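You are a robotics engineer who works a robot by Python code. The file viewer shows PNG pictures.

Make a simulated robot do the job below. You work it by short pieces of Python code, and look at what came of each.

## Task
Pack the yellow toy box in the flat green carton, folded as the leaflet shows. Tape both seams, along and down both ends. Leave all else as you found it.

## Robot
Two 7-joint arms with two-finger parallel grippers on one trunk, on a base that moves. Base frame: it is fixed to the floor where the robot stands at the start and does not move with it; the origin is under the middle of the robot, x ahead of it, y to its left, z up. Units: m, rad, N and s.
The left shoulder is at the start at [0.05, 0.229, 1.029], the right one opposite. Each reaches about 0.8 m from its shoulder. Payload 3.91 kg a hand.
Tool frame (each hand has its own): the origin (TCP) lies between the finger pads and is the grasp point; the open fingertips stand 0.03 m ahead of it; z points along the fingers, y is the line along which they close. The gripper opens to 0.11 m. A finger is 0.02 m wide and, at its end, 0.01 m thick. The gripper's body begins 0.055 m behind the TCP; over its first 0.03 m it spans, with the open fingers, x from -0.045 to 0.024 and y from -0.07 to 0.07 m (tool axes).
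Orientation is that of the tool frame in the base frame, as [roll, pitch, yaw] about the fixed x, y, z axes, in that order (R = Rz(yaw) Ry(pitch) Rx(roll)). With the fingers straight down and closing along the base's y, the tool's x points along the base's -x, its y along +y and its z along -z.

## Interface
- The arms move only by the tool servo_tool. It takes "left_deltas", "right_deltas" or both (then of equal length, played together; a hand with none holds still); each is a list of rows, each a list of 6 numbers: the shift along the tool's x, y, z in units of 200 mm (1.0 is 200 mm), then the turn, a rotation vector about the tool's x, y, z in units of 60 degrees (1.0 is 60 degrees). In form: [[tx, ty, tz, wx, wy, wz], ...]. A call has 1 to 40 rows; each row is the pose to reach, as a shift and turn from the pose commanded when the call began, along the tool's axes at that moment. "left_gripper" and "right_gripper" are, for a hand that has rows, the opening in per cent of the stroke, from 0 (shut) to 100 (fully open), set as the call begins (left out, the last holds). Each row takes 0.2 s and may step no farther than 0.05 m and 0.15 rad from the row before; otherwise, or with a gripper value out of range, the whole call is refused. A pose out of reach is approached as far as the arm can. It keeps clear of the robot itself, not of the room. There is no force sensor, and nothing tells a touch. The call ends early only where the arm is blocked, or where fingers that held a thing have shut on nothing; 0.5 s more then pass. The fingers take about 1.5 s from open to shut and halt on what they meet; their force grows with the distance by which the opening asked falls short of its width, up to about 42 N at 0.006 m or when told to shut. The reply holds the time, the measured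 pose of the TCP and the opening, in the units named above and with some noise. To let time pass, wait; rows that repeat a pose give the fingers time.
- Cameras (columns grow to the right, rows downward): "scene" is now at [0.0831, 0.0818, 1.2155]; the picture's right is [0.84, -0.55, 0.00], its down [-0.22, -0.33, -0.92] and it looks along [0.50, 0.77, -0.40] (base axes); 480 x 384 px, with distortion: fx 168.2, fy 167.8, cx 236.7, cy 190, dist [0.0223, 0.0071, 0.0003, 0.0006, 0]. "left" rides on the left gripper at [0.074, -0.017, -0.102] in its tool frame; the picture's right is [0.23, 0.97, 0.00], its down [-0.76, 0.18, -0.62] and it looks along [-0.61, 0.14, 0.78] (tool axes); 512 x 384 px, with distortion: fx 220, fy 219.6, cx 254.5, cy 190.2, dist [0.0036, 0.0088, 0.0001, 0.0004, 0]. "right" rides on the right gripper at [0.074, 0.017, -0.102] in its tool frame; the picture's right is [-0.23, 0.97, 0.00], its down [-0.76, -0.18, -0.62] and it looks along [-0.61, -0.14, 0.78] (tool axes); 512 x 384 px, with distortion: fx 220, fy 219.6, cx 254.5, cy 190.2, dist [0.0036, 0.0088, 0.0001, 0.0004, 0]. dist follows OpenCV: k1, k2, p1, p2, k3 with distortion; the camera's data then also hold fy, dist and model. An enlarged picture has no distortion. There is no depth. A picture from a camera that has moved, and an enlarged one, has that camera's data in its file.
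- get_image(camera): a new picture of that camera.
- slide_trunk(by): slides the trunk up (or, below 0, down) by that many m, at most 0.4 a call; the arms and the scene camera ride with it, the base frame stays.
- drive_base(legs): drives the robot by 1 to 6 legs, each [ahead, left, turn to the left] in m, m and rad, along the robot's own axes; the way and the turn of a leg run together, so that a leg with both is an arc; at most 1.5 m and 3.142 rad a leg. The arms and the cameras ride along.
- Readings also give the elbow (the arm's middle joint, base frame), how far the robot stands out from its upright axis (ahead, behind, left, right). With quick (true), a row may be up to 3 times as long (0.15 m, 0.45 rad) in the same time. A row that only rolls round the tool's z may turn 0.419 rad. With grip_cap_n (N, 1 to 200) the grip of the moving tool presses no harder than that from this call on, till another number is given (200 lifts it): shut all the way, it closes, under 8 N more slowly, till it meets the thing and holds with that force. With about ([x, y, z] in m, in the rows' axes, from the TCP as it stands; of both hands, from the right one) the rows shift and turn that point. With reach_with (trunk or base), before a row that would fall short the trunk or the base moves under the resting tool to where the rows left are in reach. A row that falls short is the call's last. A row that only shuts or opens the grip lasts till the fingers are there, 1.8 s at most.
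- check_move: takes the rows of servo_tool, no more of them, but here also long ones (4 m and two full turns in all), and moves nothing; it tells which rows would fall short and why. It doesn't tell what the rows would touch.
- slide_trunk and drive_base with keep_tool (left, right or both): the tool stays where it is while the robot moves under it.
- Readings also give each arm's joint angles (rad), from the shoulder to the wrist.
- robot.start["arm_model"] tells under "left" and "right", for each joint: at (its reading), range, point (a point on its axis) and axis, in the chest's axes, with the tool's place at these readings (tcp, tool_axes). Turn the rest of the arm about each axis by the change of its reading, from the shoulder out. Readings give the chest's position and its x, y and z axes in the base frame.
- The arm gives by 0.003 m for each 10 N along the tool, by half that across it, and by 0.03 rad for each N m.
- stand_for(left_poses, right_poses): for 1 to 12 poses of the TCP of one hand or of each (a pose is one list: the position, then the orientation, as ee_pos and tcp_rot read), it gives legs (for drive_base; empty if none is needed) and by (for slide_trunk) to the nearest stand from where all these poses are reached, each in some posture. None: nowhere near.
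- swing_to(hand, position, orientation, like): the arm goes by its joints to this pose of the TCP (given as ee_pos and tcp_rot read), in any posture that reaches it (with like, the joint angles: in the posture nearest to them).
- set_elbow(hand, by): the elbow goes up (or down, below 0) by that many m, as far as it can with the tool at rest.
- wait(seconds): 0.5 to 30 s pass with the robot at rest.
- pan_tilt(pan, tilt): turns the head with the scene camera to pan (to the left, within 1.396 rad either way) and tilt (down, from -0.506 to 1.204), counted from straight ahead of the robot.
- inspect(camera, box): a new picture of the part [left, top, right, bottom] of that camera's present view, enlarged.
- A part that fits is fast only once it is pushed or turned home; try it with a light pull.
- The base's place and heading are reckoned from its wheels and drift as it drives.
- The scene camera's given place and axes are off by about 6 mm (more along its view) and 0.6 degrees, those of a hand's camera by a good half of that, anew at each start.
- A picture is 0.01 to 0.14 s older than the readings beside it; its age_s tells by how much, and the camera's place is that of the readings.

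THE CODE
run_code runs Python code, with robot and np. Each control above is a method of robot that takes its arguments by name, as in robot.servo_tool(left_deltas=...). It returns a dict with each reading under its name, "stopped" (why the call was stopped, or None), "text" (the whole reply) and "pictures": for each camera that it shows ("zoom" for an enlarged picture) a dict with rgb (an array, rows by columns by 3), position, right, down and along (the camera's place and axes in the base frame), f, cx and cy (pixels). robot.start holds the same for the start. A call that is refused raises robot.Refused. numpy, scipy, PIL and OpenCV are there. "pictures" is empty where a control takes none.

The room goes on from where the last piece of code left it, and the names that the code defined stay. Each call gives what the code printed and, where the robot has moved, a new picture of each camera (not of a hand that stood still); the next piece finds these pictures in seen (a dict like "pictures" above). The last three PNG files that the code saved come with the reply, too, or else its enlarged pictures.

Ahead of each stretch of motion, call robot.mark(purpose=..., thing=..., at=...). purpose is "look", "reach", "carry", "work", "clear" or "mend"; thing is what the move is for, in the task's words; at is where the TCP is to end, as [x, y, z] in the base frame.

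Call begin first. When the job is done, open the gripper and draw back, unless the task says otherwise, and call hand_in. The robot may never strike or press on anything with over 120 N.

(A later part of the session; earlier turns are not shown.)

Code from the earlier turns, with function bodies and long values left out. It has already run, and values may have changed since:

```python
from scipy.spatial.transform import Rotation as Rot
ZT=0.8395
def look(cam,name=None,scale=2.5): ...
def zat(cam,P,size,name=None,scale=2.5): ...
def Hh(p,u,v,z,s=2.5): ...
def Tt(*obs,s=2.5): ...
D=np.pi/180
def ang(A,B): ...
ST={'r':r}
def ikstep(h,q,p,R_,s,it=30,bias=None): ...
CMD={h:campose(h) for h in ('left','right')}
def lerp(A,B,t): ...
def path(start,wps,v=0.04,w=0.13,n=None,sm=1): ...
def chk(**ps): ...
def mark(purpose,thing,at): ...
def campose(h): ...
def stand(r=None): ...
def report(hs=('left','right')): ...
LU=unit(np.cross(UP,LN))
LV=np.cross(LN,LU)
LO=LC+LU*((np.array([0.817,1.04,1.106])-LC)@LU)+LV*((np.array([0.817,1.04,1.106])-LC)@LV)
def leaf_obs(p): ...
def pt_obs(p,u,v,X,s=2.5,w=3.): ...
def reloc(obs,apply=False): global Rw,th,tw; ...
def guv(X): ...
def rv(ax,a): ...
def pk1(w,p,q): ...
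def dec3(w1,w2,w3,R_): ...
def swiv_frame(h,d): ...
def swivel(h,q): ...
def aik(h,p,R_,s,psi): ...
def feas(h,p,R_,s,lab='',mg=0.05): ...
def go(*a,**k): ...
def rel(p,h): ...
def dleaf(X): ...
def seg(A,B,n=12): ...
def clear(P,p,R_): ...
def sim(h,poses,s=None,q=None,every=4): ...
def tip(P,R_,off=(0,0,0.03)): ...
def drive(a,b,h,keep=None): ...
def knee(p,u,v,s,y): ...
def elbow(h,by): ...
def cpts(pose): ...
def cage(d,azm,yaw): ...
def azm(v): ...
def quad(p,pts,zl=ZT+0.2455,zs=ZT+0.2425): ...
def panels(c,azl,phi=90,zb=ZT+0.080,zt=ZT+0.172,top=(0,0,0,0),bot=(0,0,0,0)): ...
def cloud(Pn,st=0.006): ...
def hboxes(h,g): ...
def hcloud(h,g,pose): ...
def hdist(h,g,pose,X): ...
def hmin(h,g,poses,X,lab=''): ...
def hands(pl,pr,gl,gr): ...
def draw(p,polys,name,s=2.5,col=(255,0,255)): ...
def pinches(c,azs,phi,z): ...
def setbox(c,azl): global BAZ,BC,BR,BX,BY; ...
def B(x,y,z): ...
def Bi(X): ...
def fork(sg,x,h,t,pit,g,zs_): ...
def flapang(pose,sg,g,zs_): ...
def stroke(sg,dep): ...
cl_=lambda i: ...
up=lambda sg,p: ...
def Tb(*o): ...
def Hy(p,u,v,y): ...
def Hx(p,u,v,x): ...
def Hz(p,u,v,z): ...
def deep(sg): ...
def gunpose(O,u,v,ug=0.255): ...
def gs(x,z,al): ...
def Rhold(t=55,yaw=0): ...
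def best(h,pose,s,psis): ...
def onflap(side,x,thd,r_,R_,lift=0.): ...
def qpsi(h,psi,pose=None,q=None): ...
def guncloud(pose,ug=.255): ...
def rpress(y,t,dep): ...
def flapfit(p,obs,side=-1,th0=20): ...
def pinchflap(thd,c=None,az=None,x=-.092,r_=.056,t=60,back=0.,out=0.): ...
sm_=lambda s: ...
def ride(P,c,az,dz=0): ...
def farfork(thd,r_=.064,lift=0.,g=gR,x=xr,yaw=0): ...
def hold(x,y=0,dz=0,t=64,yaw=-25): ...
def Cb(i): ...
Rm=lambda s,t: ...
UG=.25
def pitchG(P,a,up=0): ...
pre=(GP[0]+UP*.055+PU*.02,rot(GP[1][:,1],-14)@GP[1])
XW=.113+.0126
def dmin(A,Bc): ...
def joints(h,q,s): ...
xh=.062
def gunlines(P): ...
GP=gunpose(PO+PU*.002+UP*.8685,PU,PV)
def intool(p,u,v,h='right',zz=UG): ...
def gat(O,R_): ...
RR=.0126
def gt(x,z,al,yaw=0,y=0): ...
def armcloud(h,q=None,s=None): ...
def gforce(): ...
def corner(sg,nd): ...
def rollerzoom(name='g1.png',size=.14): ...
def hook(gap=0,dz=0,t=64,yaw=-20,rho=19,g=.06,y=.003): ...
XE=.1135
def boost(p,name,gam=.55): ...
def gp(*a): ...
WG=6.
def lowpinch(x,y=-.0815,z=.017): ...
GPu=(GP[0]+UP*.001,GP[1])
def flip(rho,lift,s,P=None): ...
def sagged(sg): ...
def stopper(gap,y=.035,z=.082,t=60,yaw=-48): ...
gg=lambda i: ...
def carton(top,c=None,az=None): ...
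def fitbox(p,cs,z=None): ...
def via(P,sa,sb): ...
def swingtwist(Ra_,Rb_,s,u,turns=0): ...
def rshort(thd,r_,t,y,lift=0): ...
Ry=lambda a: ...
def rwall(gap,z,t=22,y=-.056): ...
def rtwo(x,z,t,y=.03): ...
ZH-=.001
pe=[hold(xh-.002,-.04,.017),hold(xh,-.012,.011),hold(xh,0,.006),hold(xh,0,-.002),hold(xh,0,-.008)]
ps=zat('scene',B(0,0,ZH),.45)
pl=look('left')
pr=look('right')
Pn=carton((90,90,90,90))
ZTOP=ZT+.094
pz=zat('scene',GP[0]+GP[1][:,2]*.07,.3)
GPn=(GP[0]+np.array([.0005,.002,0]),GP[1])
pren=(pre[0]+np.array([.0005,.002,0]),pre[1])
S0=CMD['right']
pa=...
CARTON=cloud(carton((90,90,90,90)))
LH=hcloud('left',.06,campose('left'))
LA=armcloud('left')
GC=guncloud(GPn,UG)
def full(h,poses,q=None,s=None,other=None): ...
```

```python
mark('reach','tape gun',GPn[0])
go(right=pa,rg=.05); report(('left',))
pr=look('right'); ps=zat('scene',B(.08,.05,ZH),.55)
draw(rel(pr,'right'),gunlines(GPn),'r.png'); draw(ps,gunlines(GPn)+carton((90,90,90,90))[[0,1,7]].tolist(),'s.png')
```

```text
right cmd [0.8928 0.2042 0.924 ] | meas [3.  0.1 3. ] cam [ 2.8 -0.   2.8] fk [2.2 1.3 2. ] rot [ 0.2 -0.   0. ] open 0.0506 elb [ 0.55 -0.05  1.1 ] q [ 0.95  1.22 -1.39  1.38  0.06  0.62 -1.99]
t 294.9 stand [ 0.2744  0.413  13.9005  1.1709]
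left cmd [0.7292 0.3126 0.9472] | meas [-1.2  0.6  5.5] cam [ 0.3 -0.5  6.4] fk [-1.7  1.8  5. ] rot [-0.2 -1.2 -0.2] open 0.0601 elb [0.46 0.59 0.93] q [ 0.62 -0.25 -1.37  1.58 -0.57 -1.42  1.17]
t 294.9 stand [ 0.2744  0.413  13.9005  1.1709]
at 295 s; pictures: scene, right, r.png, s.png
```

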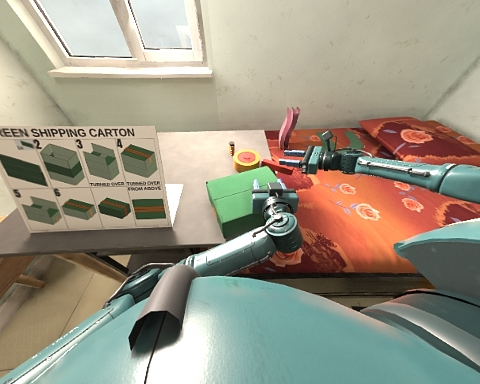

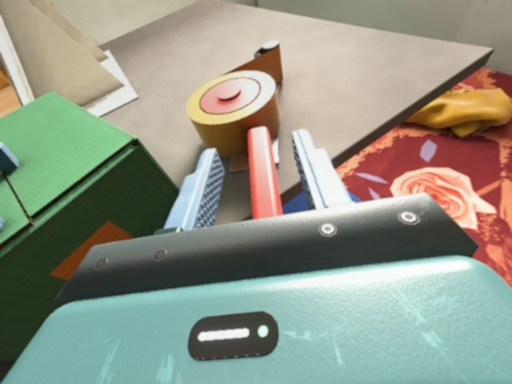

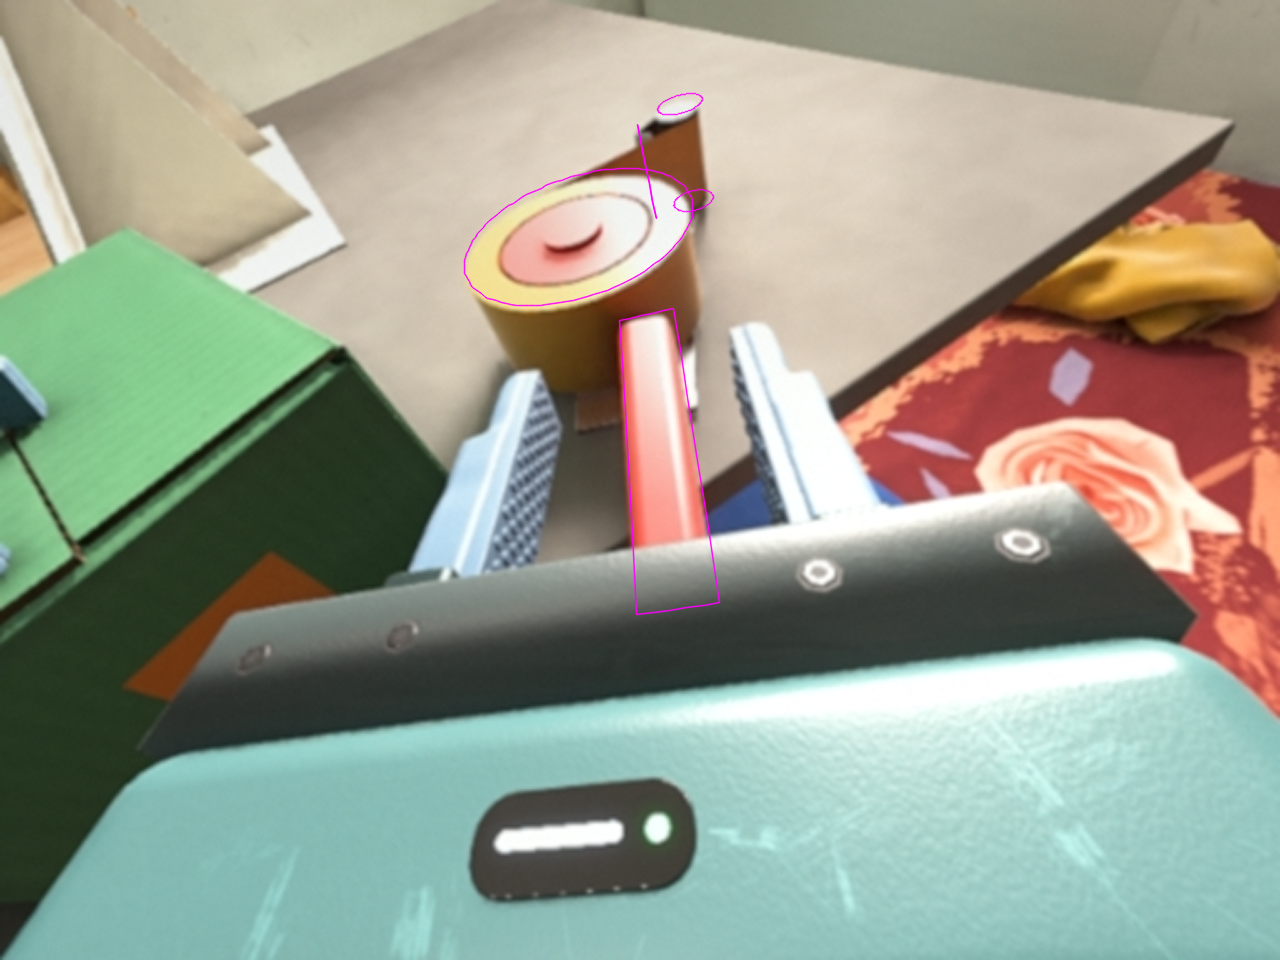

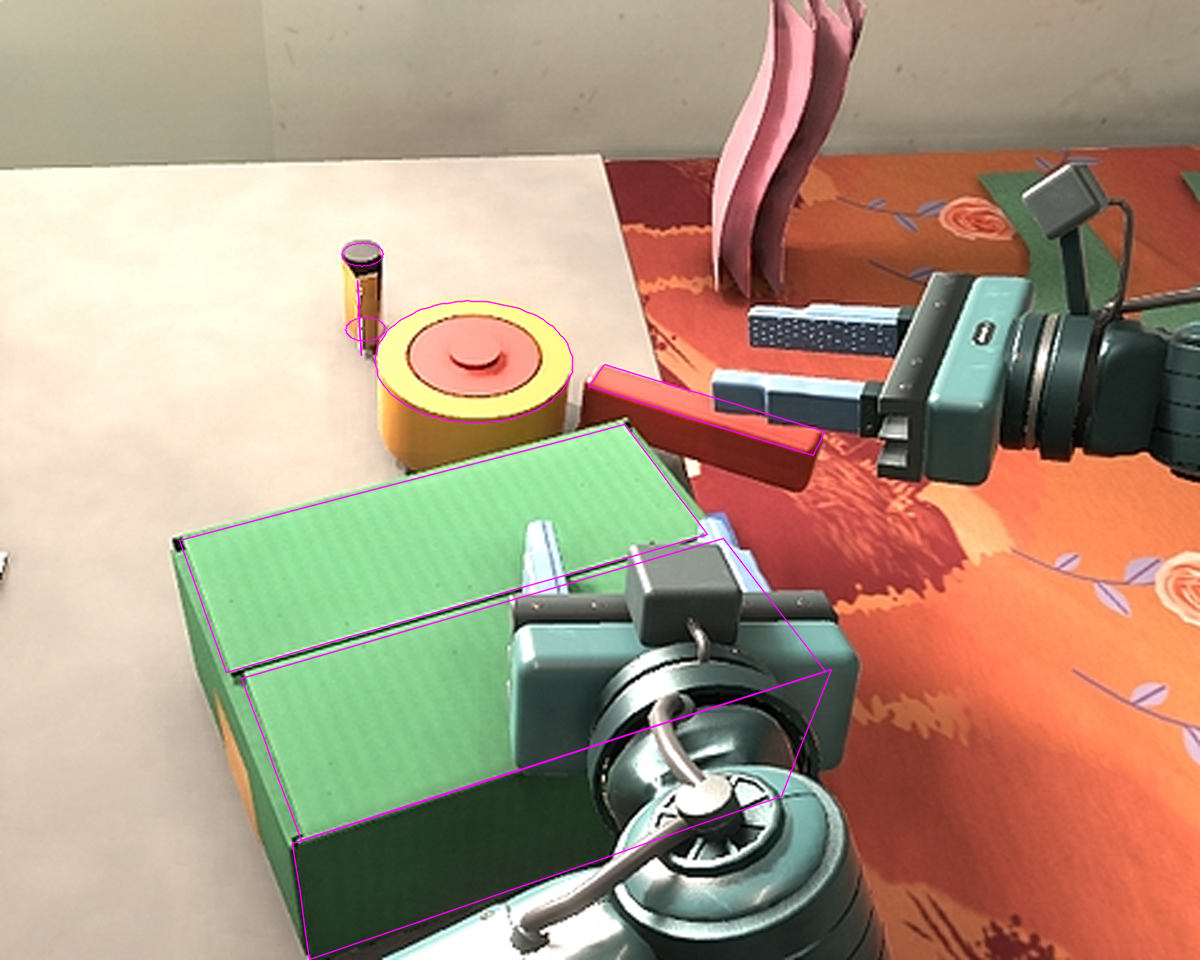

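```python
print('handle top front end',Hh(pr,645,316,.8685+.018),GPn[0]+GPn[1][:,2]*(UG-.168))
print('roll hub',Hh(pr,576,238,.8685+.026),GPn[0]+GPn[1]@[0,.032-.06,UG-.1047])
GP=GPn
go(right=[lerp(pren,GP,.45),lerp(pren,GP,.85),GP],rg=.04)
go(right=[GP],rg=0)
pr=look('right'); draw(rel(pr,'right'),gunlines(GP),'r.png')
pz=zat('scene',GP[0]+GP[1][:,2]*.09,.36); draw(pz,gunlines(GP),'s.png')
```

```text
handle top front end [0.9464 0.2942 0.8865] [0.9428 0.2908 0.8685]
roll hub [0.9518 0.3588 0.8945] [0.9502 0.3596 0.8685]
right cmd [0.9018 0.2198 0.8685] | meas [ 2.5 -1.5  0.8] cam [ 1.9 -0.9  1.6] fk [1.8 0.9 0.3] rot [-0.1  0.2 -0.1] open 0.0402 elb [ 0.56 -0.01  1.03] q [ 0.73  0.98 -1.26  1.07  0.33  0.88 -2.34]
t 296.4 stand [ 0.2744  0.413  13.9005  1.1709]
right cmd [0.9018 0.2198 0.8685] | meas [3.6 0.4 1.3] cam [ 2.3 -0.4  2.3] fk [ 2.1  1.8 -0.4] rot [-0.1  0.2 -0.2] open 0.022 elb [ 0.57 -0.    1.04] q [ 0.73  0.97 -1.26  1.07  0.33  0.88 -2.34]
t 297.2 stand [ 0.2744  0.413  13.9005  1.1709]
at 297 s; pictures: scene, right, r.png, s.png
```

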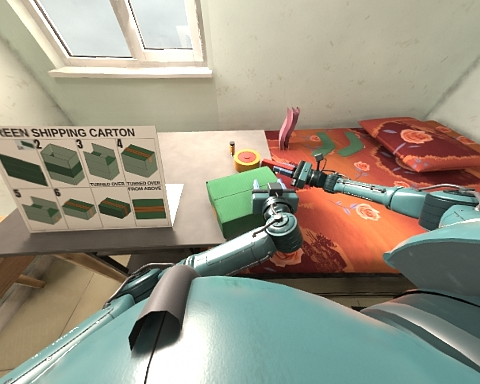

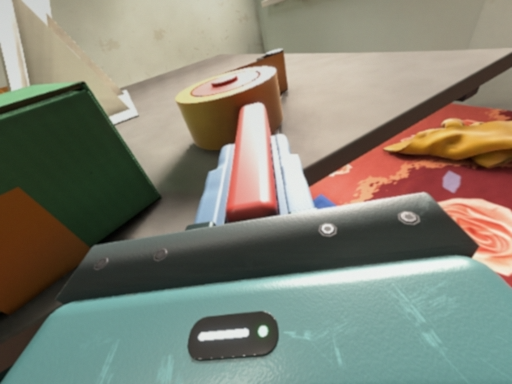

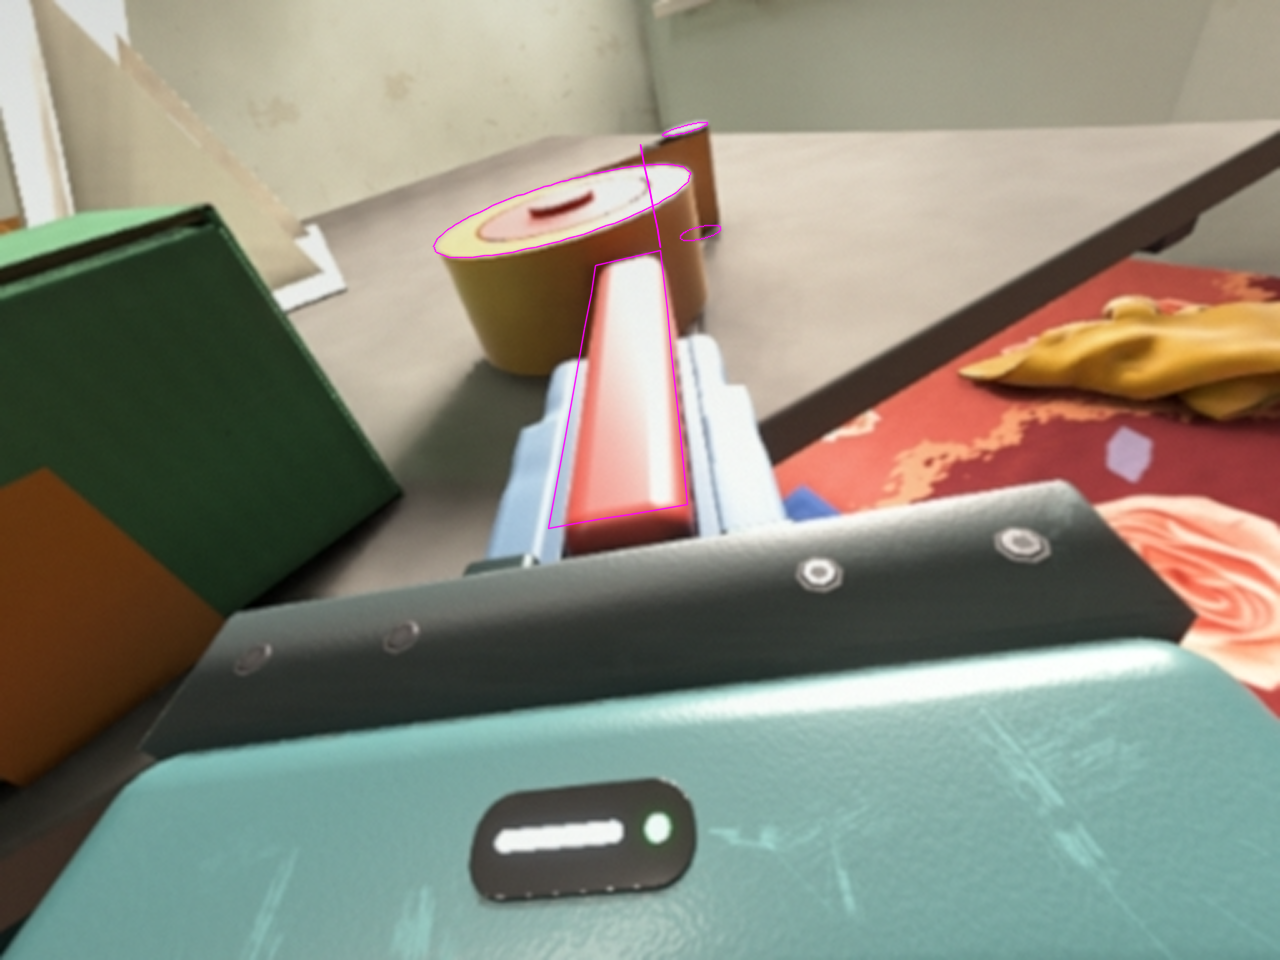

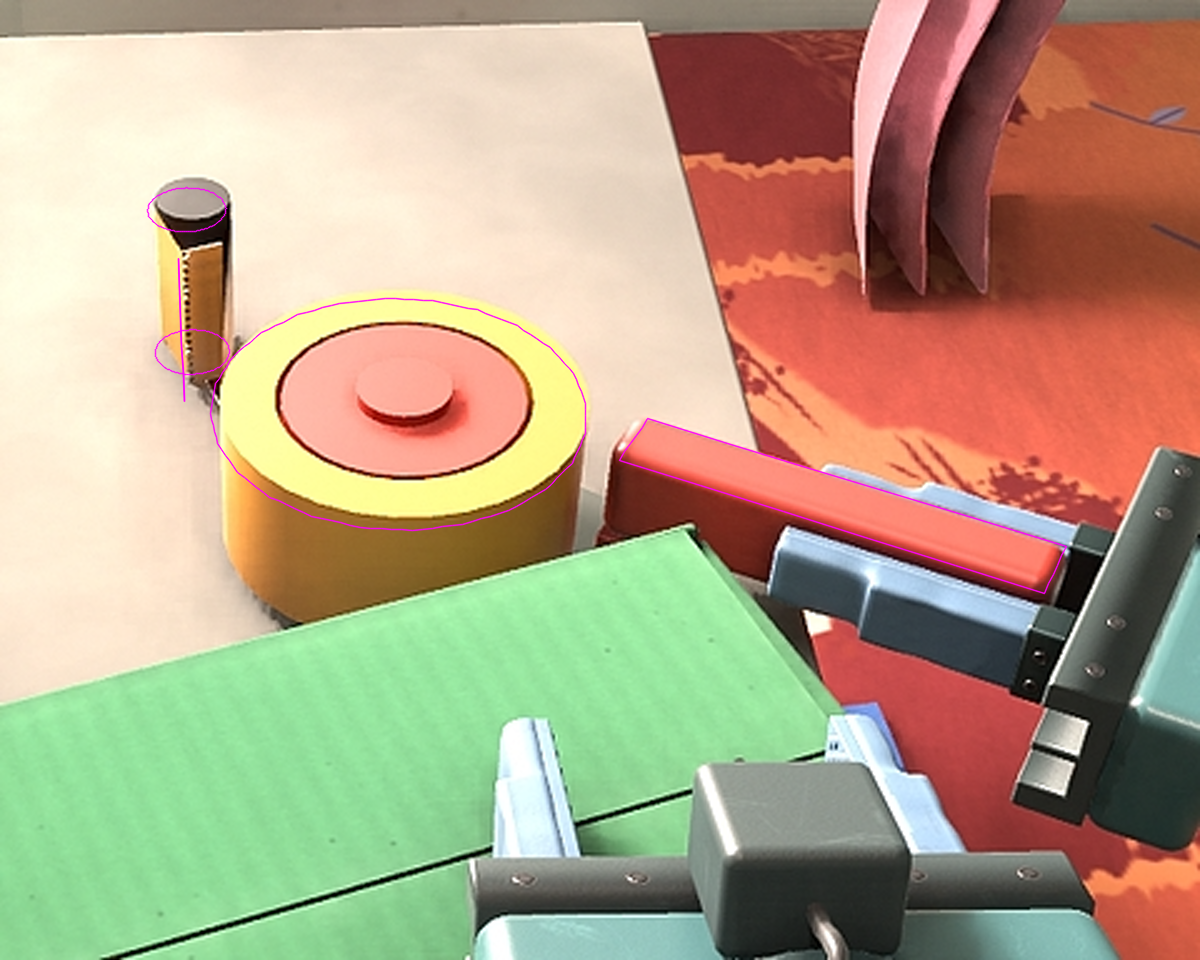

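```python
G0=gp(-XW-.012,ZTOP+.015,9,-90,0,1.7)
Pm=pitchG(GP,40)
pc=path(GP,[pitchG(GP,12,.025),gat([1.03,.425,.925],Pm[1]),gat([.86,.455,.975],lerp(Pm,G0,.62)[1]),gat(B(-XW-.008,.04,ZTOP+.035),lerp(Pm,G0,.95)[1]),G0])
def gcheck(ps_,lab=''):
    d=np.array([[dmin(guncloud(p,UG),CARTON),dleaf(guncloud(p,UG)).min(),dmin(guncloud(p,UG),LH),guncloud(p,UG)[:,2].min()-ZT,guncloud(p,UG)[:,1].max(),dleaf(hcloud('right',.022,p)).min()] for p in ps_])
    print(lab,'n',len(ps_),'carton,leaf,left,table,(bmax),hand-leaf',d.min(0).round(3),d.argmin(0),'bmax',d[:,4].max().round(3))
gcheck(pc)
qc=sim('right',pc,every=4); full('right',pc,other=LA)
wall=[gp(-XW,ZTOP+z,a,-90,7,1.7) for z,a in zip(np.linspace(-.055,-.005,5),np.linspace(9,12,5))]
top=[gp(x,ZTOP+RR,a,0,12) for x,a in zip(np.linspace(-.108,.095,12),np.linspace(0,-43,12))]
rw=[gp(*corner(1,nd),a,nd,10.5,1.7*nd/90) for nd,a in ((30,-49),(60,-55),(90,-58))]+[gp(XW,ZTOP+z,-58,90,10.5,1.7) for z in (-.02,-.04,-.058)]+[gp(XW,ZTOP-.058,a,90,6,1.7) for a in (-52,-46,-39)]
q=sim('right',[lerp(G0,wall[0],.5)]+wall+top+rw,q=qc,every=3); full('right',[lerp(G0,wall[0],.5)]+wall+top+rw,q=qc,other=LA)
```

```text
n 17 carton,leaf,left,table,(bmax),hand-leaf [0.017 0.029 0.106 0.01  0.437 0.135] [16 14 16  0  0 14] bmax 0.634
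0 [0.903 0.222 0.907] q [ 0.84  1.1  -1.32  1.27  0.25  0.71 -2.21] psi 99 elb [ 0.56 -0.03  1.07] wr [0.81 0.06 0.93] 
4 [0.905 0.264 1.054] q [ 1.9   1.16 -2.05  1.6  -0.77  0.56 -0.83] psi 102 elb [ 0.58 -0.03  1.21] wr [0.83 0.13 1.16] 
8 [0.842 0.357 1.147] q [ 2.43  0.77 -2.32  1.75 -1.08  0.82  0.17] psi 118 elb [0.58 0.04 1.34] wr [0.77 0.28 1.3 ] 
12 [0.759 0.467 1.21 ] q [ 2.54  0.26 -2.21  1.51 -0.8   1.25  0.59] psi 139 elb [0.57 0.18 1.41] wr [0.71 0.45 1.39] 
16 [0.666 0.568 1.19 ] q [ 2.48 -0.17 -2.15  1.21 -0.56  1.55  0.9 ] psi 151 elb [0.55 0.32 1.4 ] wr [0.66 0.6  1.38] 
right leaflet clearance [0.435 0.267 0.13 ] [16 16 14]
arm-arm axis distance 0.252 0
0 [0.67  0.555 1.157] q [ 2.46 -0.13 -2.18  1.33 -0.59  1.45  0.92] psi 151 elb [0.56 0.31 1.4 ] wr [0.66 0.58 1.34] 
3 [0.672 0.549 1.147] q [ 2.46 -0.13 -2.2   1.36 -0.6   1.43  0.92] psi 152 elb [0.56 0.31 1.4 ] wr [0.66 0.58 1.33] 
6 [0.689 0.507 1.192] q [ 2.51  0.1  -2.18  1.45 -0.57  1.4   0.87] psi 144 elb [0.57 0.23 1.42] wr [0.69 0.51 1.38] 
9 [0.724 0.403 1.194] q [ 2.54  0.5  -2.24  1.64 -0.61  1.34  0.7 ] psi 129 elb [0.57 0.11 1.39] wr [0.74 0.37 1.38] 
12 [0.758 0.299 1.184] q [ 2.52  0.84 -2.31  1.64 -0.63  1.4   0.47] psi 113 elb [0.56 0.02 1.34] wr [0.78 0.23 1.36] 
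15 [0.792 0.199 1.163] q [ 2.44  1.07 -2.34  1.44 -0.59  1.55  0.18] psi 103 elb [ 0.55 -0.03  1.29] wr [0.83 0.1  1.32] 
18 [0.826 0.104 1.13 ] q [ 2.2   1.1  -2.33  1.01 -0.41  1.78 -0.2 ] psi 107 elb [ 0.57 -0.03  1.25] wr [ 0.87 -0.03  1.25] 
21 [0.837 0.082 1.086] q [ 1.93  1.03 -2.3   0.75 -0.23  1.9  -0.39] psi 116 elb [ 0.6  -0.01  1.22] wr [ 0.89 -0.07  1.19] 
24 [0.832 0.096 1.064] q [ 2.    1.08 -2.34  0.93 -0.34  1.75 -0.37] psi 114 elb [ 0.59 -0.02  1.22] wr [ 0.88 -0.04  1.18] 
26 [0.816 0.14  1.097] q [ 2.28  1.11 -2.39  1.27 -0.56  1.58 -0.11] psi 107 elb [ 0.56 -0.03  1.26] wr [0.86 0.03 1.24] 
right leaflet clearance [0.431 0.21  0.116] [1 1 1]
arm-arm axis distance 0.258 23
at 297 s; pictures: none, as the robot has not moved
```

```python
chk(right=pc)
mark('carry','tape gun',G0[0])
go(right=pc); report(('left',)); gforce(); print('psi',swivel('right',ST['r']['right_joint angles']))
pr=look('right'); ps=zat('scene',B(-.12,0,ZTOP+.03),.5)
Pc=campose('right'); LEAF=[[LO,LO+LU*.425,LO+LU*.425-LV*.308,LO-LV*.308]]
draw(pr,gunlines(Pc)+carton((90,90,90,90))[[1,7]].tolist()+LEAF,'r.png'); draw(ps,gunlines(Pc)+carton((90,90,90,90))[[0,1,7,9]].tolist()+LEAF,'s.png'); g1=rollerzoom()
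```

```text
right every row is in reach
right cmd [0.6661 0.5675 1.1904] | meas [-1.5 -1.3  0.8] cam [-1.6 -1.1  0.8] fk [-0.9 -0.1 -0.2] rot [ 0.1 -0.1 -0. ] open 0.0219 elb [0.58 0.3  1.39] q [ 2.38 -0.11 -1.98  1.22 -0.74  1.62  1.  ]
t 301.7 stand [ 0.2744  0.413  13.9005  1.1704]
left cmd [0.7292 0.3126 0.9472] | meas [-1.   0.5  5.5] cam [ 0.6 -0.6  6.4] fk [-2.2  1.4  4.8] rot [-0.2 -1.2 -0.2] open 0.0601 elb [0.46 0.59 0.93] q [ 0.62 -0.25 -1.37  1.58 -0.56 -1.42  1.16]
t 301.7 stand [ 0.2744  0.413  13.9005  1.1704]
across N 0.2 0.2 along N 2.0 roller [-0.1366 -0.0015  0.0159]
psi 138.87389969401048
at 302 s; pictures: scene, right, r.png, s.png, g1.png
```

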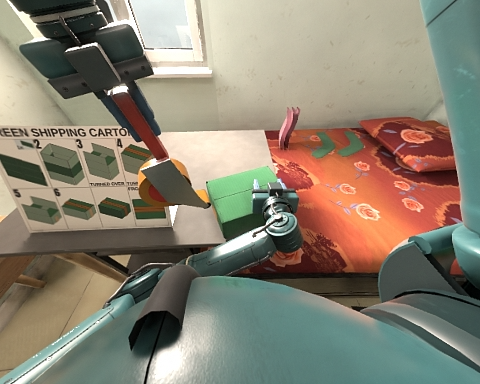

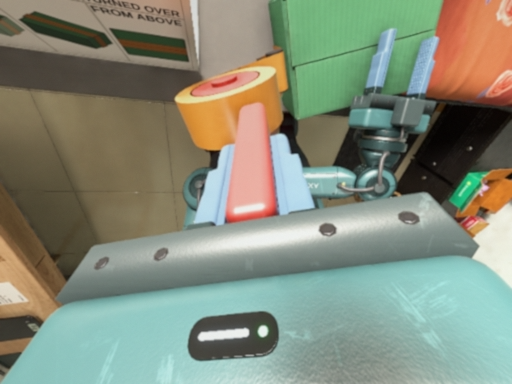

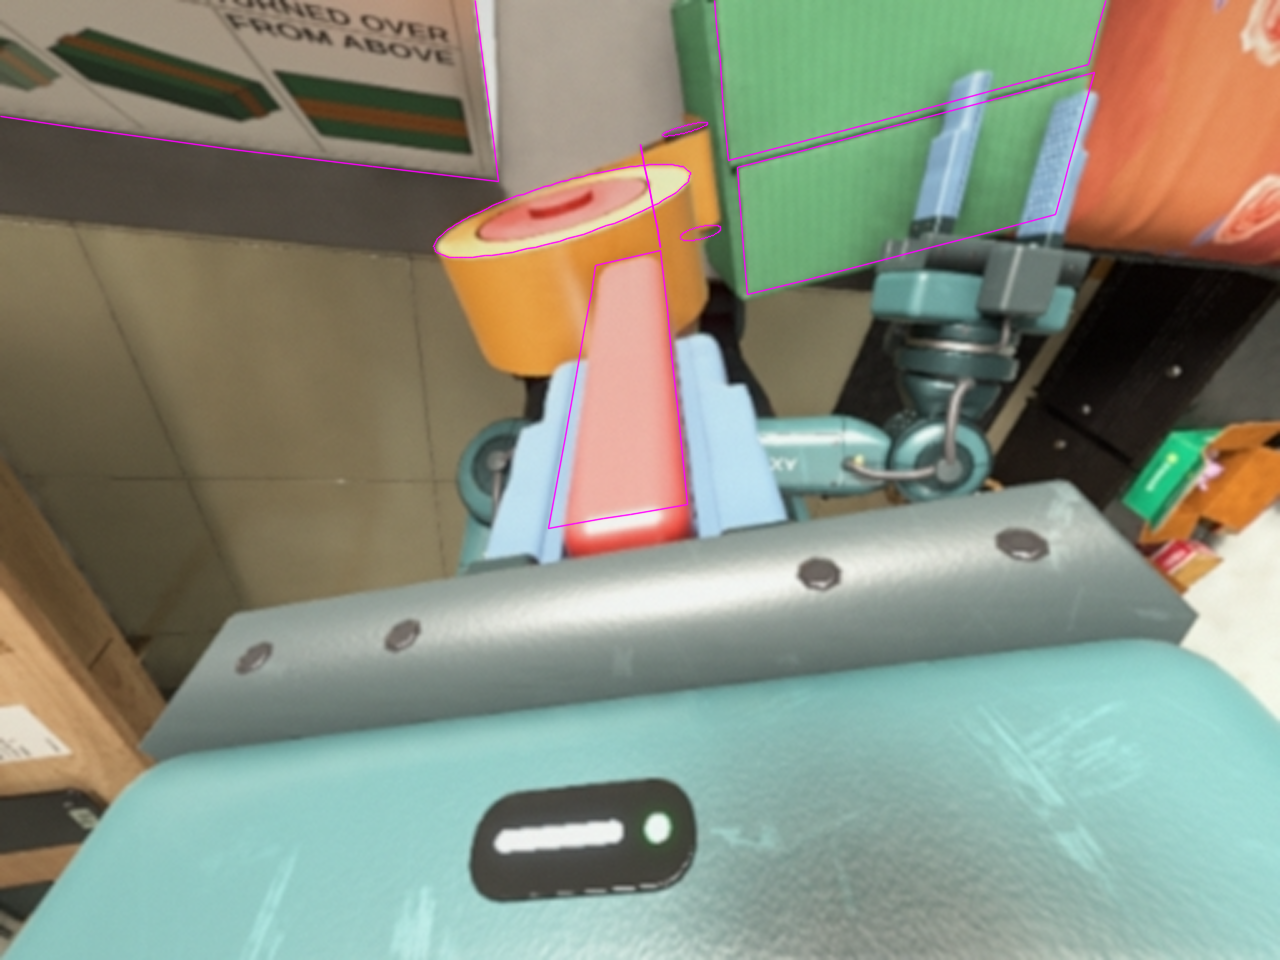

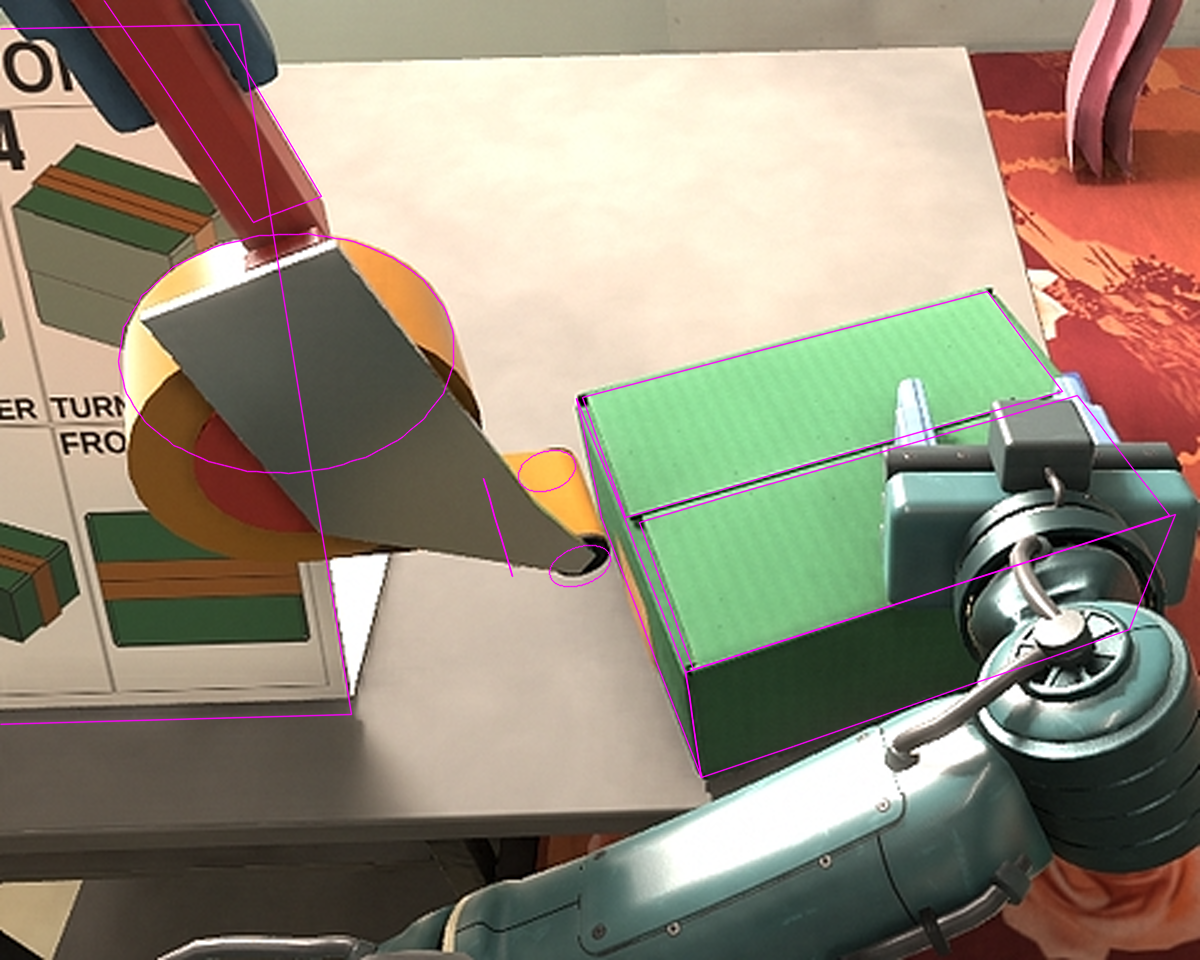

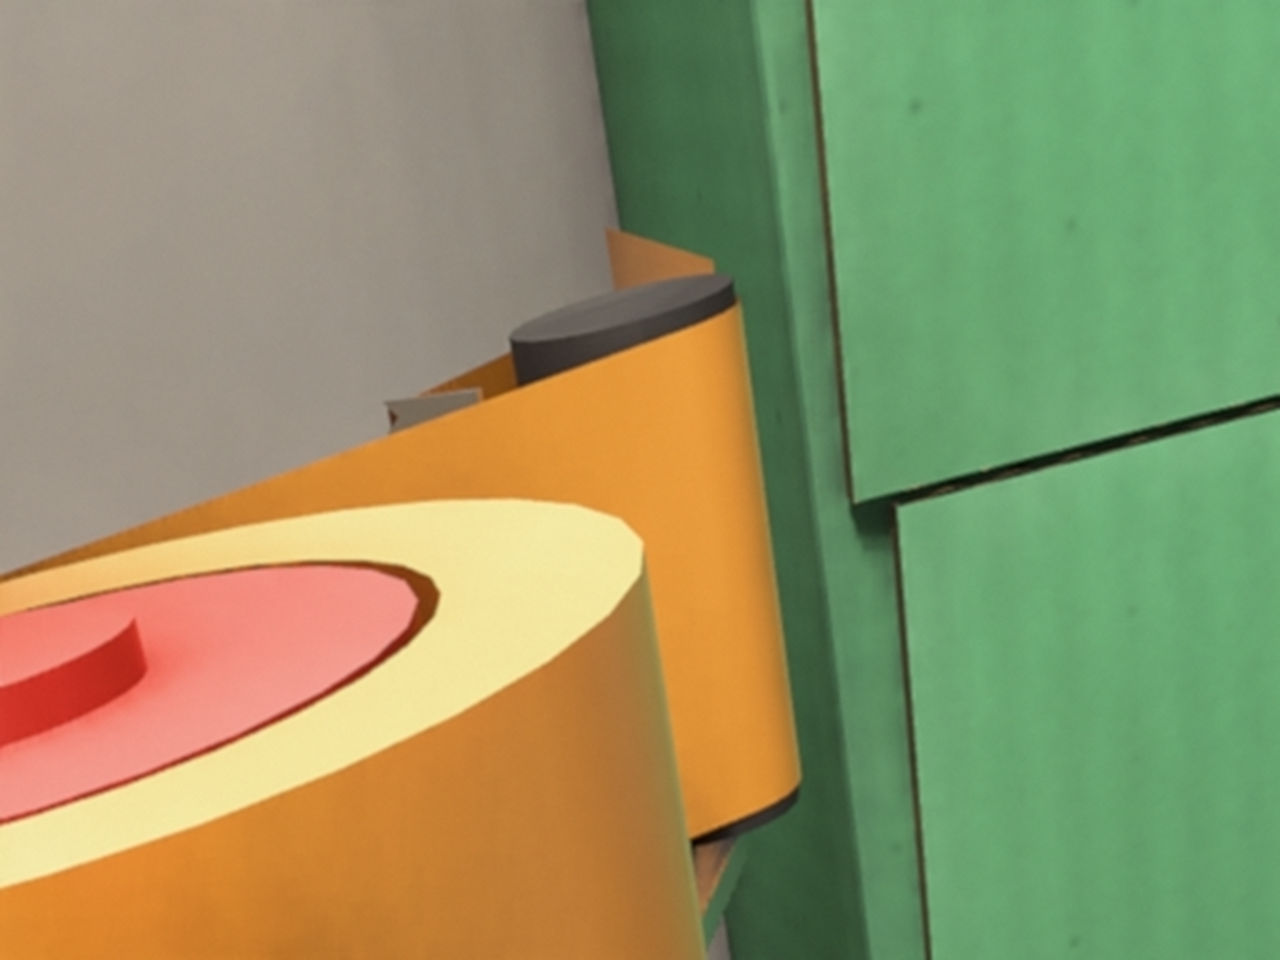

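```python
for n,(u,v) in dict(top_c=(622,320),top_r=(733,285),top_l=(511,342),tape_top=(739,301),tape_bot=(800,774),bot_r=(799,792)).items(): print(n,intool(g1,u,v).round(4))
for lab,p_ in (('meas',g1),('rel',rel(g1,'right'))):
    print(lab,'seam',[Bi(Hh(p_,u,v,ZTOP+.0005))[:2].round(4) for u,v in ((900,498),(1275,402))])
    e=[Bi(Hh(p_,u,v,ZTOP-.006))[:2] for u,v in ((752,2),(810,490),(868,955))]; print(' wall top edge',np.round(e,4),np.arctan2(e[2][0]-e[0][0],e[0][1]-e[2][1])/D)
    e=[Bi(Hh(p_,u,v,ZT+.005))[:2] for u,v in ((585,2),(619,228),(732,955))]; print(' wall bottom edge',np.round(e,4),np.arctan2(e[2][0]-e[0][0],e[0][1]-e[2][1])/D)
    print(' old tape',Hx(p_,608,229,-XE),Hx(p_,713,262,-XE))
print('leaflet corner',Tt((pr,497,180),(ps,349,712)),LO-LV*.308,LO)
print('roller near end',Tb((g1,799,790),(ps,608,548)))
Pc=campose('right'); print('roller centre est',Bi(Pc[0]+Pc[1]@[.006,.0328,UG])-[0,0,ZT])
```

```text
top_c [0.026  0.0326 0.25  ]
top_r [0.0265 0.0445 0.25  ]
top_l [0.0267 0.0207 0.25  ]
tape_top [0.0249 0.0449 0.25  ]
tape_bot [-0.023  0.045  0.25 ]
bot_r [-0.0249  0.0446  0.25  ]
meas seam [array([-0.1047, -0.0019]), array([-0.0599, -0.002 ])]
 wall top edge [[-0.1148  0.0474]
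 [-0.1135  0.0001]
 [-0.1115 -0.0543]] 1.850109665246957
 wall bottom edge [[-0.1154  0.0469]
 [-0.1146  0.0215]
 [-0.1109 -0.0767]] 2.0554626550630957
 old tape [-0.1135  0.0204 -0.0074] [-0.1135  0.0206  0.0522]
rel seam [array([-0.105 , -0.0003]), array([-0.0602, -0.0003])]
 wall top edge [[-0.1151  0.0489]
 [-0.1137  0.0017]
 [-0.1118 -0.0526]] 1.9073048071790601
 wall bottom edge [[-0.1155  0.0483]
 [-0.1147  0.023 ]
 [-0.111  -0.0752]] 2.1082979171445753
 old tape [-0.1135  0.0218 -0.0079] [-0.1135  0.022   0.0513]
leaflet corner (array([0.6628, 0.6167, 0.839 ]), 0.0001) [0.6646 1.0409 0.8383] [0.8185 1.04   1.1051]
roller near end (array([-0.124 , -0.0258,  0.1116]), 0.0002)
roller centre est [-0.1368  0.0045  0.1099]
at 302 s; pictures: none, as the robot has not moved
```

```python
XW=.1136+RR-.0006; YW=1.9
pd=[gp(-XW-.010,ZTOP-.015,9,-90,0,YW),gp(-XW-.007,ZTOP-.043,9,-90,0,YW),gp(-XW-.002,ZTOP-.055,9,-90,0,YW),gp(-XW,ZTOP-.056,9,-90,3.5,YW),gp(-XW,ZTOP-.056,9,-90,7,YW)]
gcheck(pd); sim('right',pd); assert ST['short']==0
mark('work','tape on the left end of the top seam',pd[-1][0])
go(right=pd,left=[hold(xh,0,-.0095)]); gforce()
pr=look('right'); ps=zat('scene',B(-.10,0,ZTOP),.45)
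draw(ps,carton((90,90,90,90))[[0,1,7,9]].tolist(),'s.png'); g1=rollerzoom(); pl=look('left'); draw(pl,carton((90,90,90,90))[[0]],'l.png')
```

```text
n 5 carton,leaf,left,table,(bmax),hand-leaf [0.001 0.028 0.102 0.026 0.61  0.116] [4 2 4 2 4 3] bmax 0.632
0 [0.667 0.566 1.16 ] q [ 2.35 -0.1  -2.01  1.29 -0.76  1.55  1.02] psi 139 elb [0.58 0.3  1.38] wr [0.66 0.59 1.35] 
4 [0.674 0.543 1.123] q [ 2.32 -0.03 -2.05  1.43 -0.8   1.44  1.05] psi 138 elb [0.6  0.28 1.37] wr [0.66 0.57 1.31] 
right leaflet clearance [0.403 0.208 0.112] [2 2 2]
left cmd [0.7292 0.3126 0.9437] | meas [-1.4  0.6  8.6] cam [-0.7  1.1  8.5] fk [-2.1  1.3  8.1] rot [-0.2 -1.7 -0.2] open 0.0601 elb [0.46 0.6  0.93] q [ 0.62 -0.25 -1.37  1.58 -0.58 -1.41  1.17]
right cmd [0.6739 0.5434 1.1229] | meas [-2.9  3.9 -0.2] cam [-4.5  2.9  1. ] fk [-2.3  4.1 -0.6] rot [ 2.4  0.8 -0.2] open 0.0219 elb [0.6  0.28 1.37] q [ 2.32 -0.02 -2.05  1.44 -0.79  1.4   1.05]
t 303.1 stand [ 0.2745  0.4131 13.9005  1.1703]
across N 5.9 5.8 along N 3.0 roller [-0.1263 -0.0033 -0.0544]
at 303 s; pictures: scene, right, s.png, g1.png, l.png
```

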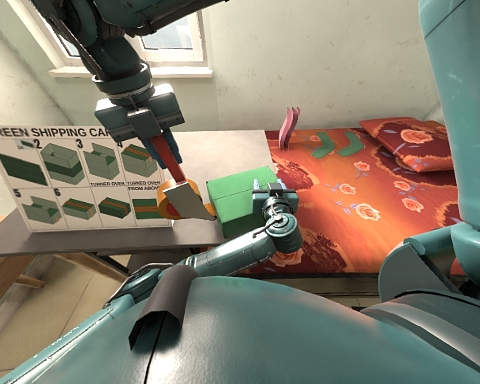

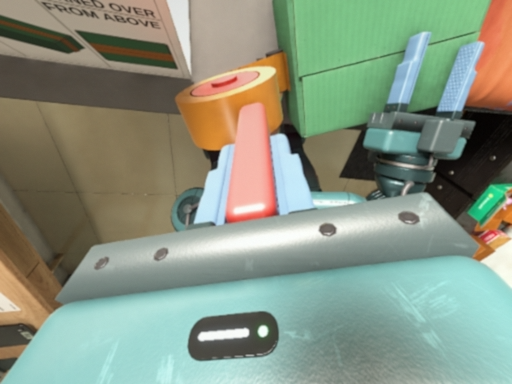

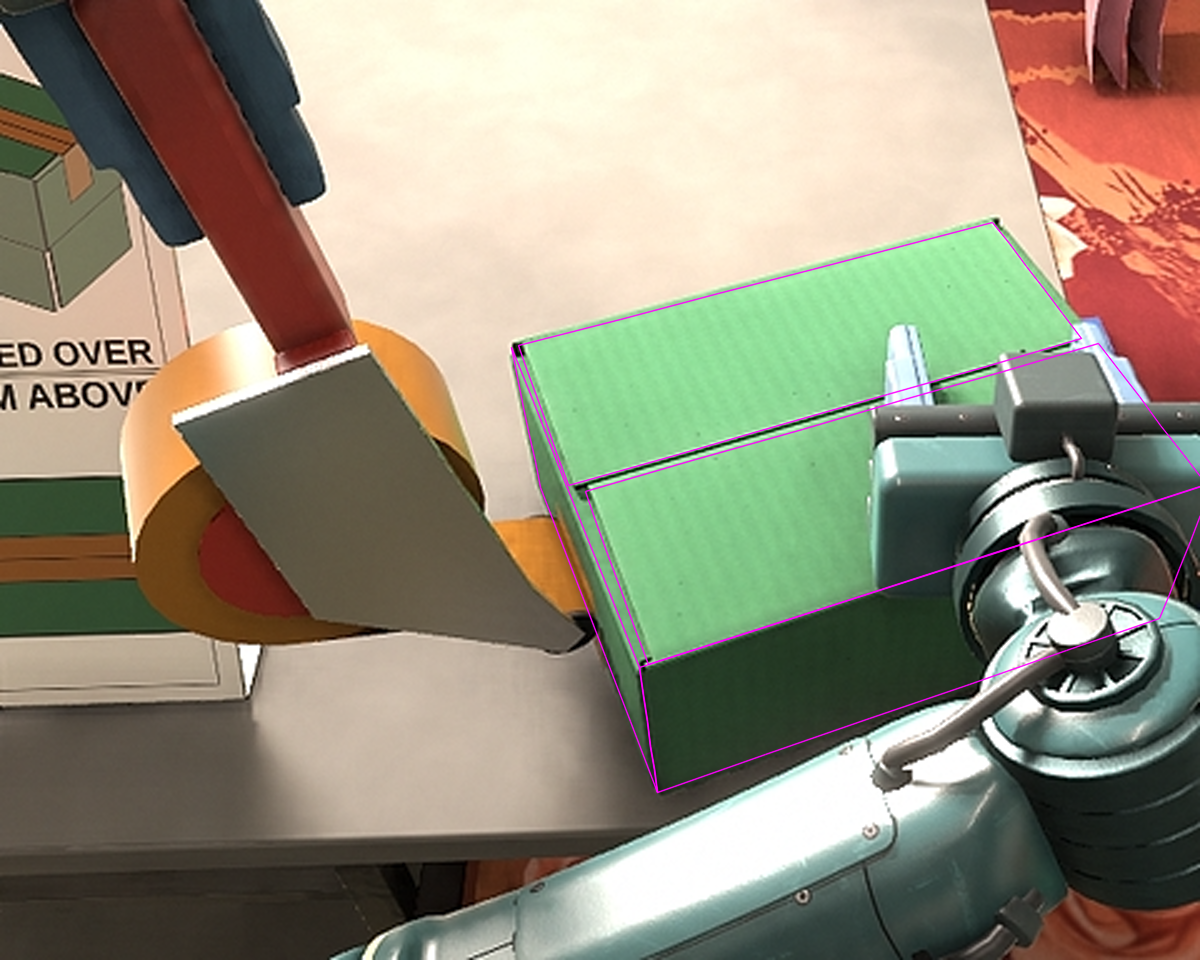

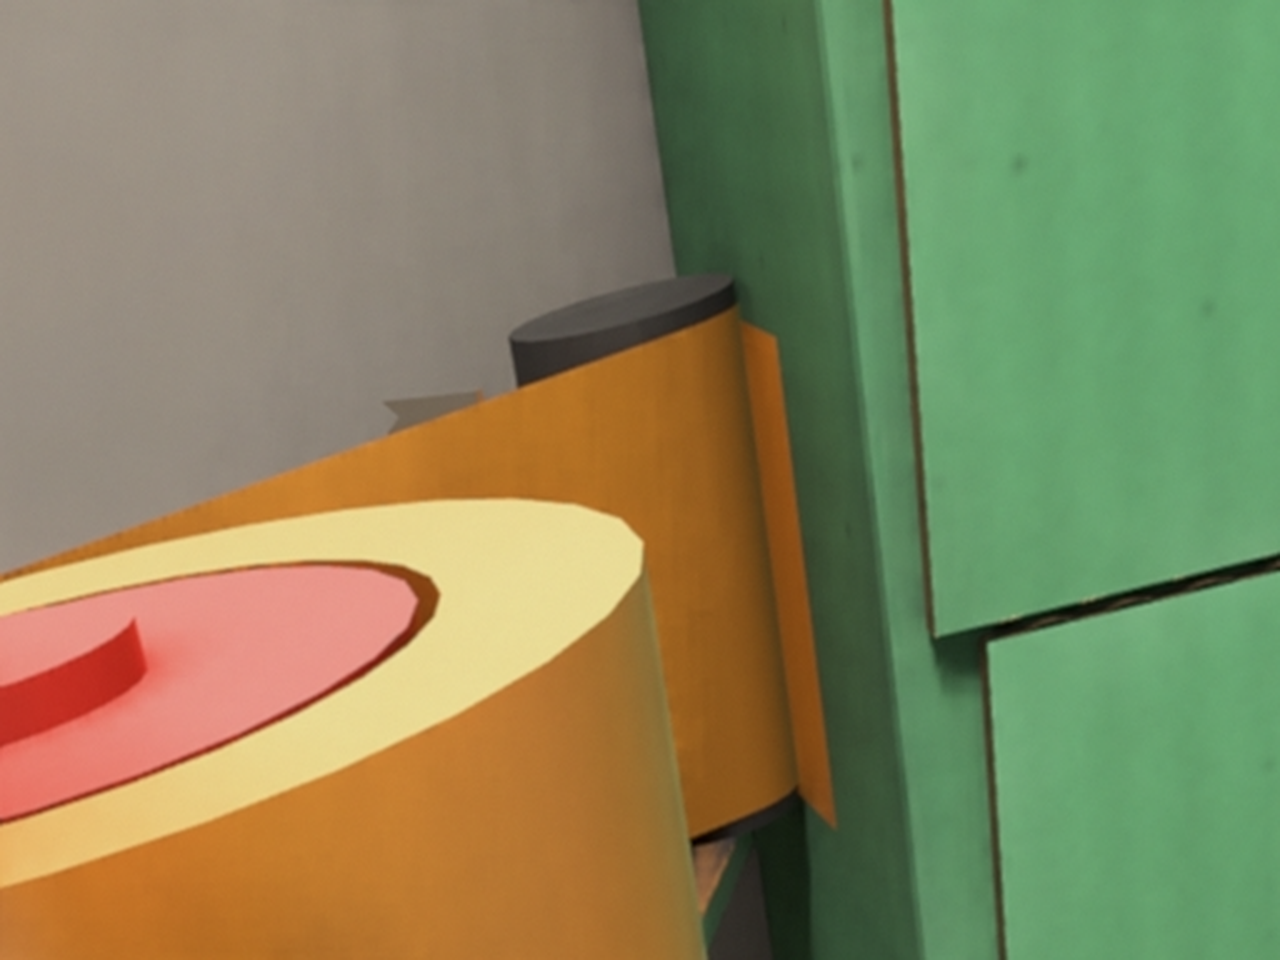

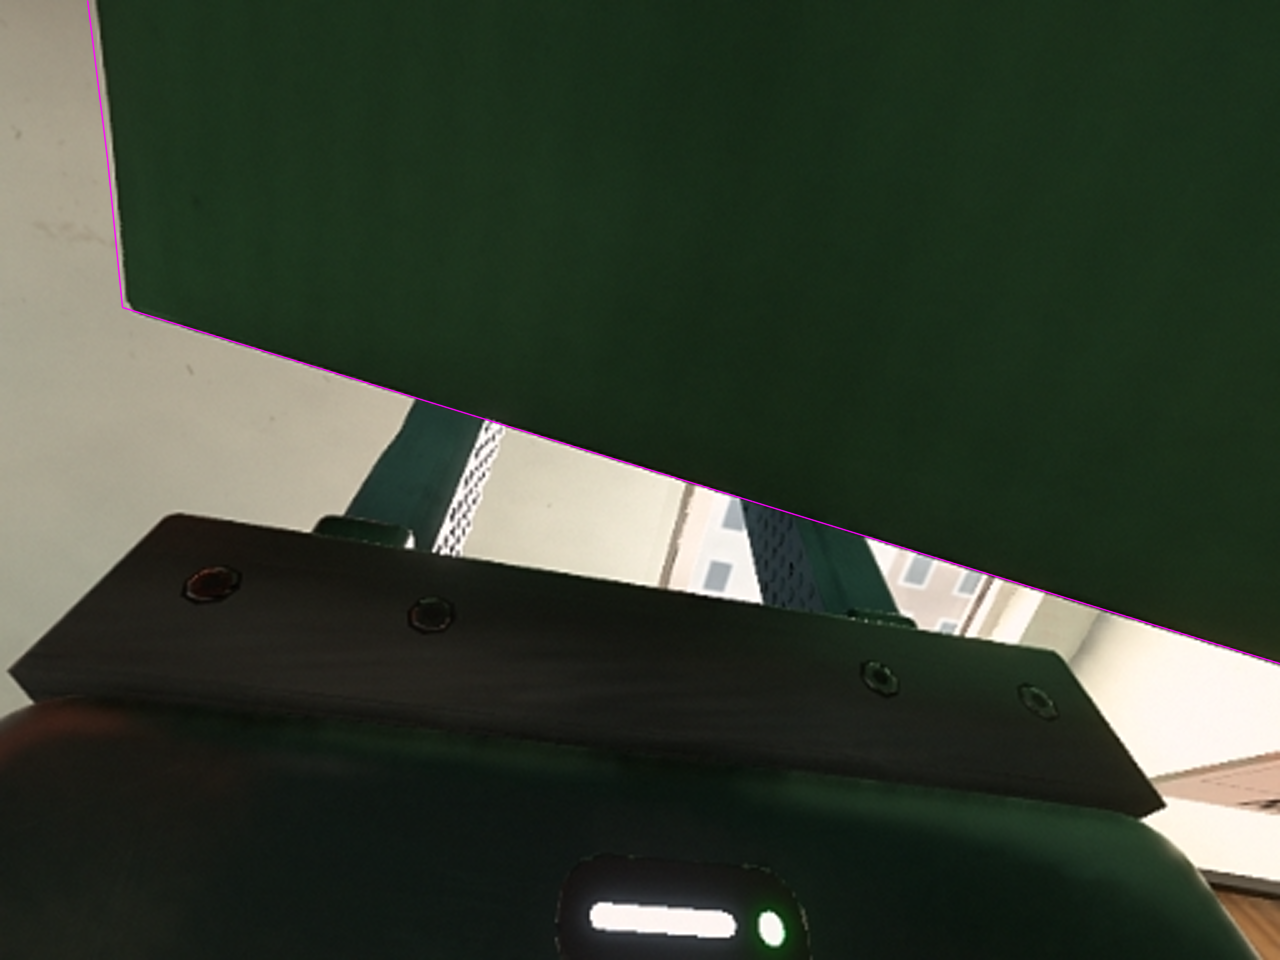

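```python
XE=.1136
LH=hcloud('left',.06,campose('left'))
wall=[gp(-XW,ZTOP+z,a,-90,8.5,YW,1.5) for z,a in zip((-.050,-.040,-.030,-.021,-.012,-.005),np.linspace(9.5,12,6))]
cor=[gp(*corner(-1,nd),a,nd,F,-YW*nd/90,1.5) for nd,a,F in ((-65,11,9),(-40,9,10),(-18,7,12),(0,5,14))]
top1=[gp(x,ZTOP+RR,a,0,15,0,1.5) for x,a in zip(np.linspace(-.097,-.030,6),np.linspace(3,-8,6))]
pt=wall+cor+top1
gcheck(pt); sim('right',pt); assert ST['short']==0
mark('work','tape along the top seam',pt[-1][0])
go(right=pt); gforce(); report(('left',))
pr=look('right'); ps=zat('scene',B(-.06,0,ZTOP),.4)
draw(ps,carton((90,90,90,90))[[0,1,7]].tolist(),'s.png'); g1=rollerzoom(size=.26); s2=zat('scene',B(-.114,0,ZTOP-.03),.16); boost(s2,'s2.png',.7)
```

```text
n 16 carton,leaf,left,table,(bmax),hand-leaf [0.    0.038 0.019 0.036 0.502 0.123] [ 6  0 15  0 15  0] bmax 0.611
0 [0.674 0.542 1.13 ] q [ 2.34 -0.03 -2.06  1.42 -0.79  1.46  1.04] psi 139 elb [0.59 0.29 1.38] wr [0.66 0.57 1.32] 
4 [0.671 0.55  1.166] q [ 2.37 -0.08 -2.03  1.31 -0.76  1.57  1.  ] psi 140 elb [0.58 0.3  1.39] wr [0.66 0.59 1.35] 
8 [0.679 0.533 1.187] q [ 2.4   0.02 -2.02  1.34 -0.74  1.56  0.99] psi 137 elb [0.59 0.27 1.39] wr [0.67 0.55 1.38] 
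12 [0.703 0.463 1.192] q [ 2.42  0.31 -2.03  1.54 -0.76  1.48  0.92] psi 129 elb [0.6  0.18 1.39] wr [0.7  0.46 1.38] 
15 [0.726 0.395 1.194] q [ 2.42  0.55 -2.06  1.63 -0.78  1.47  0.81] psi 119 elb [0.6  0.1  1.37] wr [0.73 0.37 1.38] 
right leaflet clearance [0.417 0.215 0.12 ] [0 0 0]
right cmd [0.7262 0.3949 1.1937] | meas [-0.1  1.   4.5] cam [0.  1.2 5.1] fk [0.5 1.8 3.3] rot [ 0.1 -0.2 -0.3] open 0.0219 elb [0.59 0.1  1.37] q [ 2.43  0.55 -2.06  1.62 -0.77  1.47  0.81]
t 306.7 stand [ 0.2744  0.413  13.9005  1.17  ]
across N 0.0 -0.1 along N 15.0 roller [-0.0289  0.0012  0.0131]
left cmd [0.7292 0.3126 0.9437] | meas [-2.1 -0.4  8.1] cam [-1.1  0.9  8.5] fk [-2.2  1.   7.5] rot [-0.2 -1.7 -0.3] open 0.0601 elb [0.46 0.6  0.93] q [ 0.62 -0.25 -1.37  1.58 -0.57 -1.41  1.17]
t 306.7 stand [ 0.2744  0.413  13.9005  1.17  ]
at 307 s; pictures: scene, right, s.png, g1.png, s2.png
```

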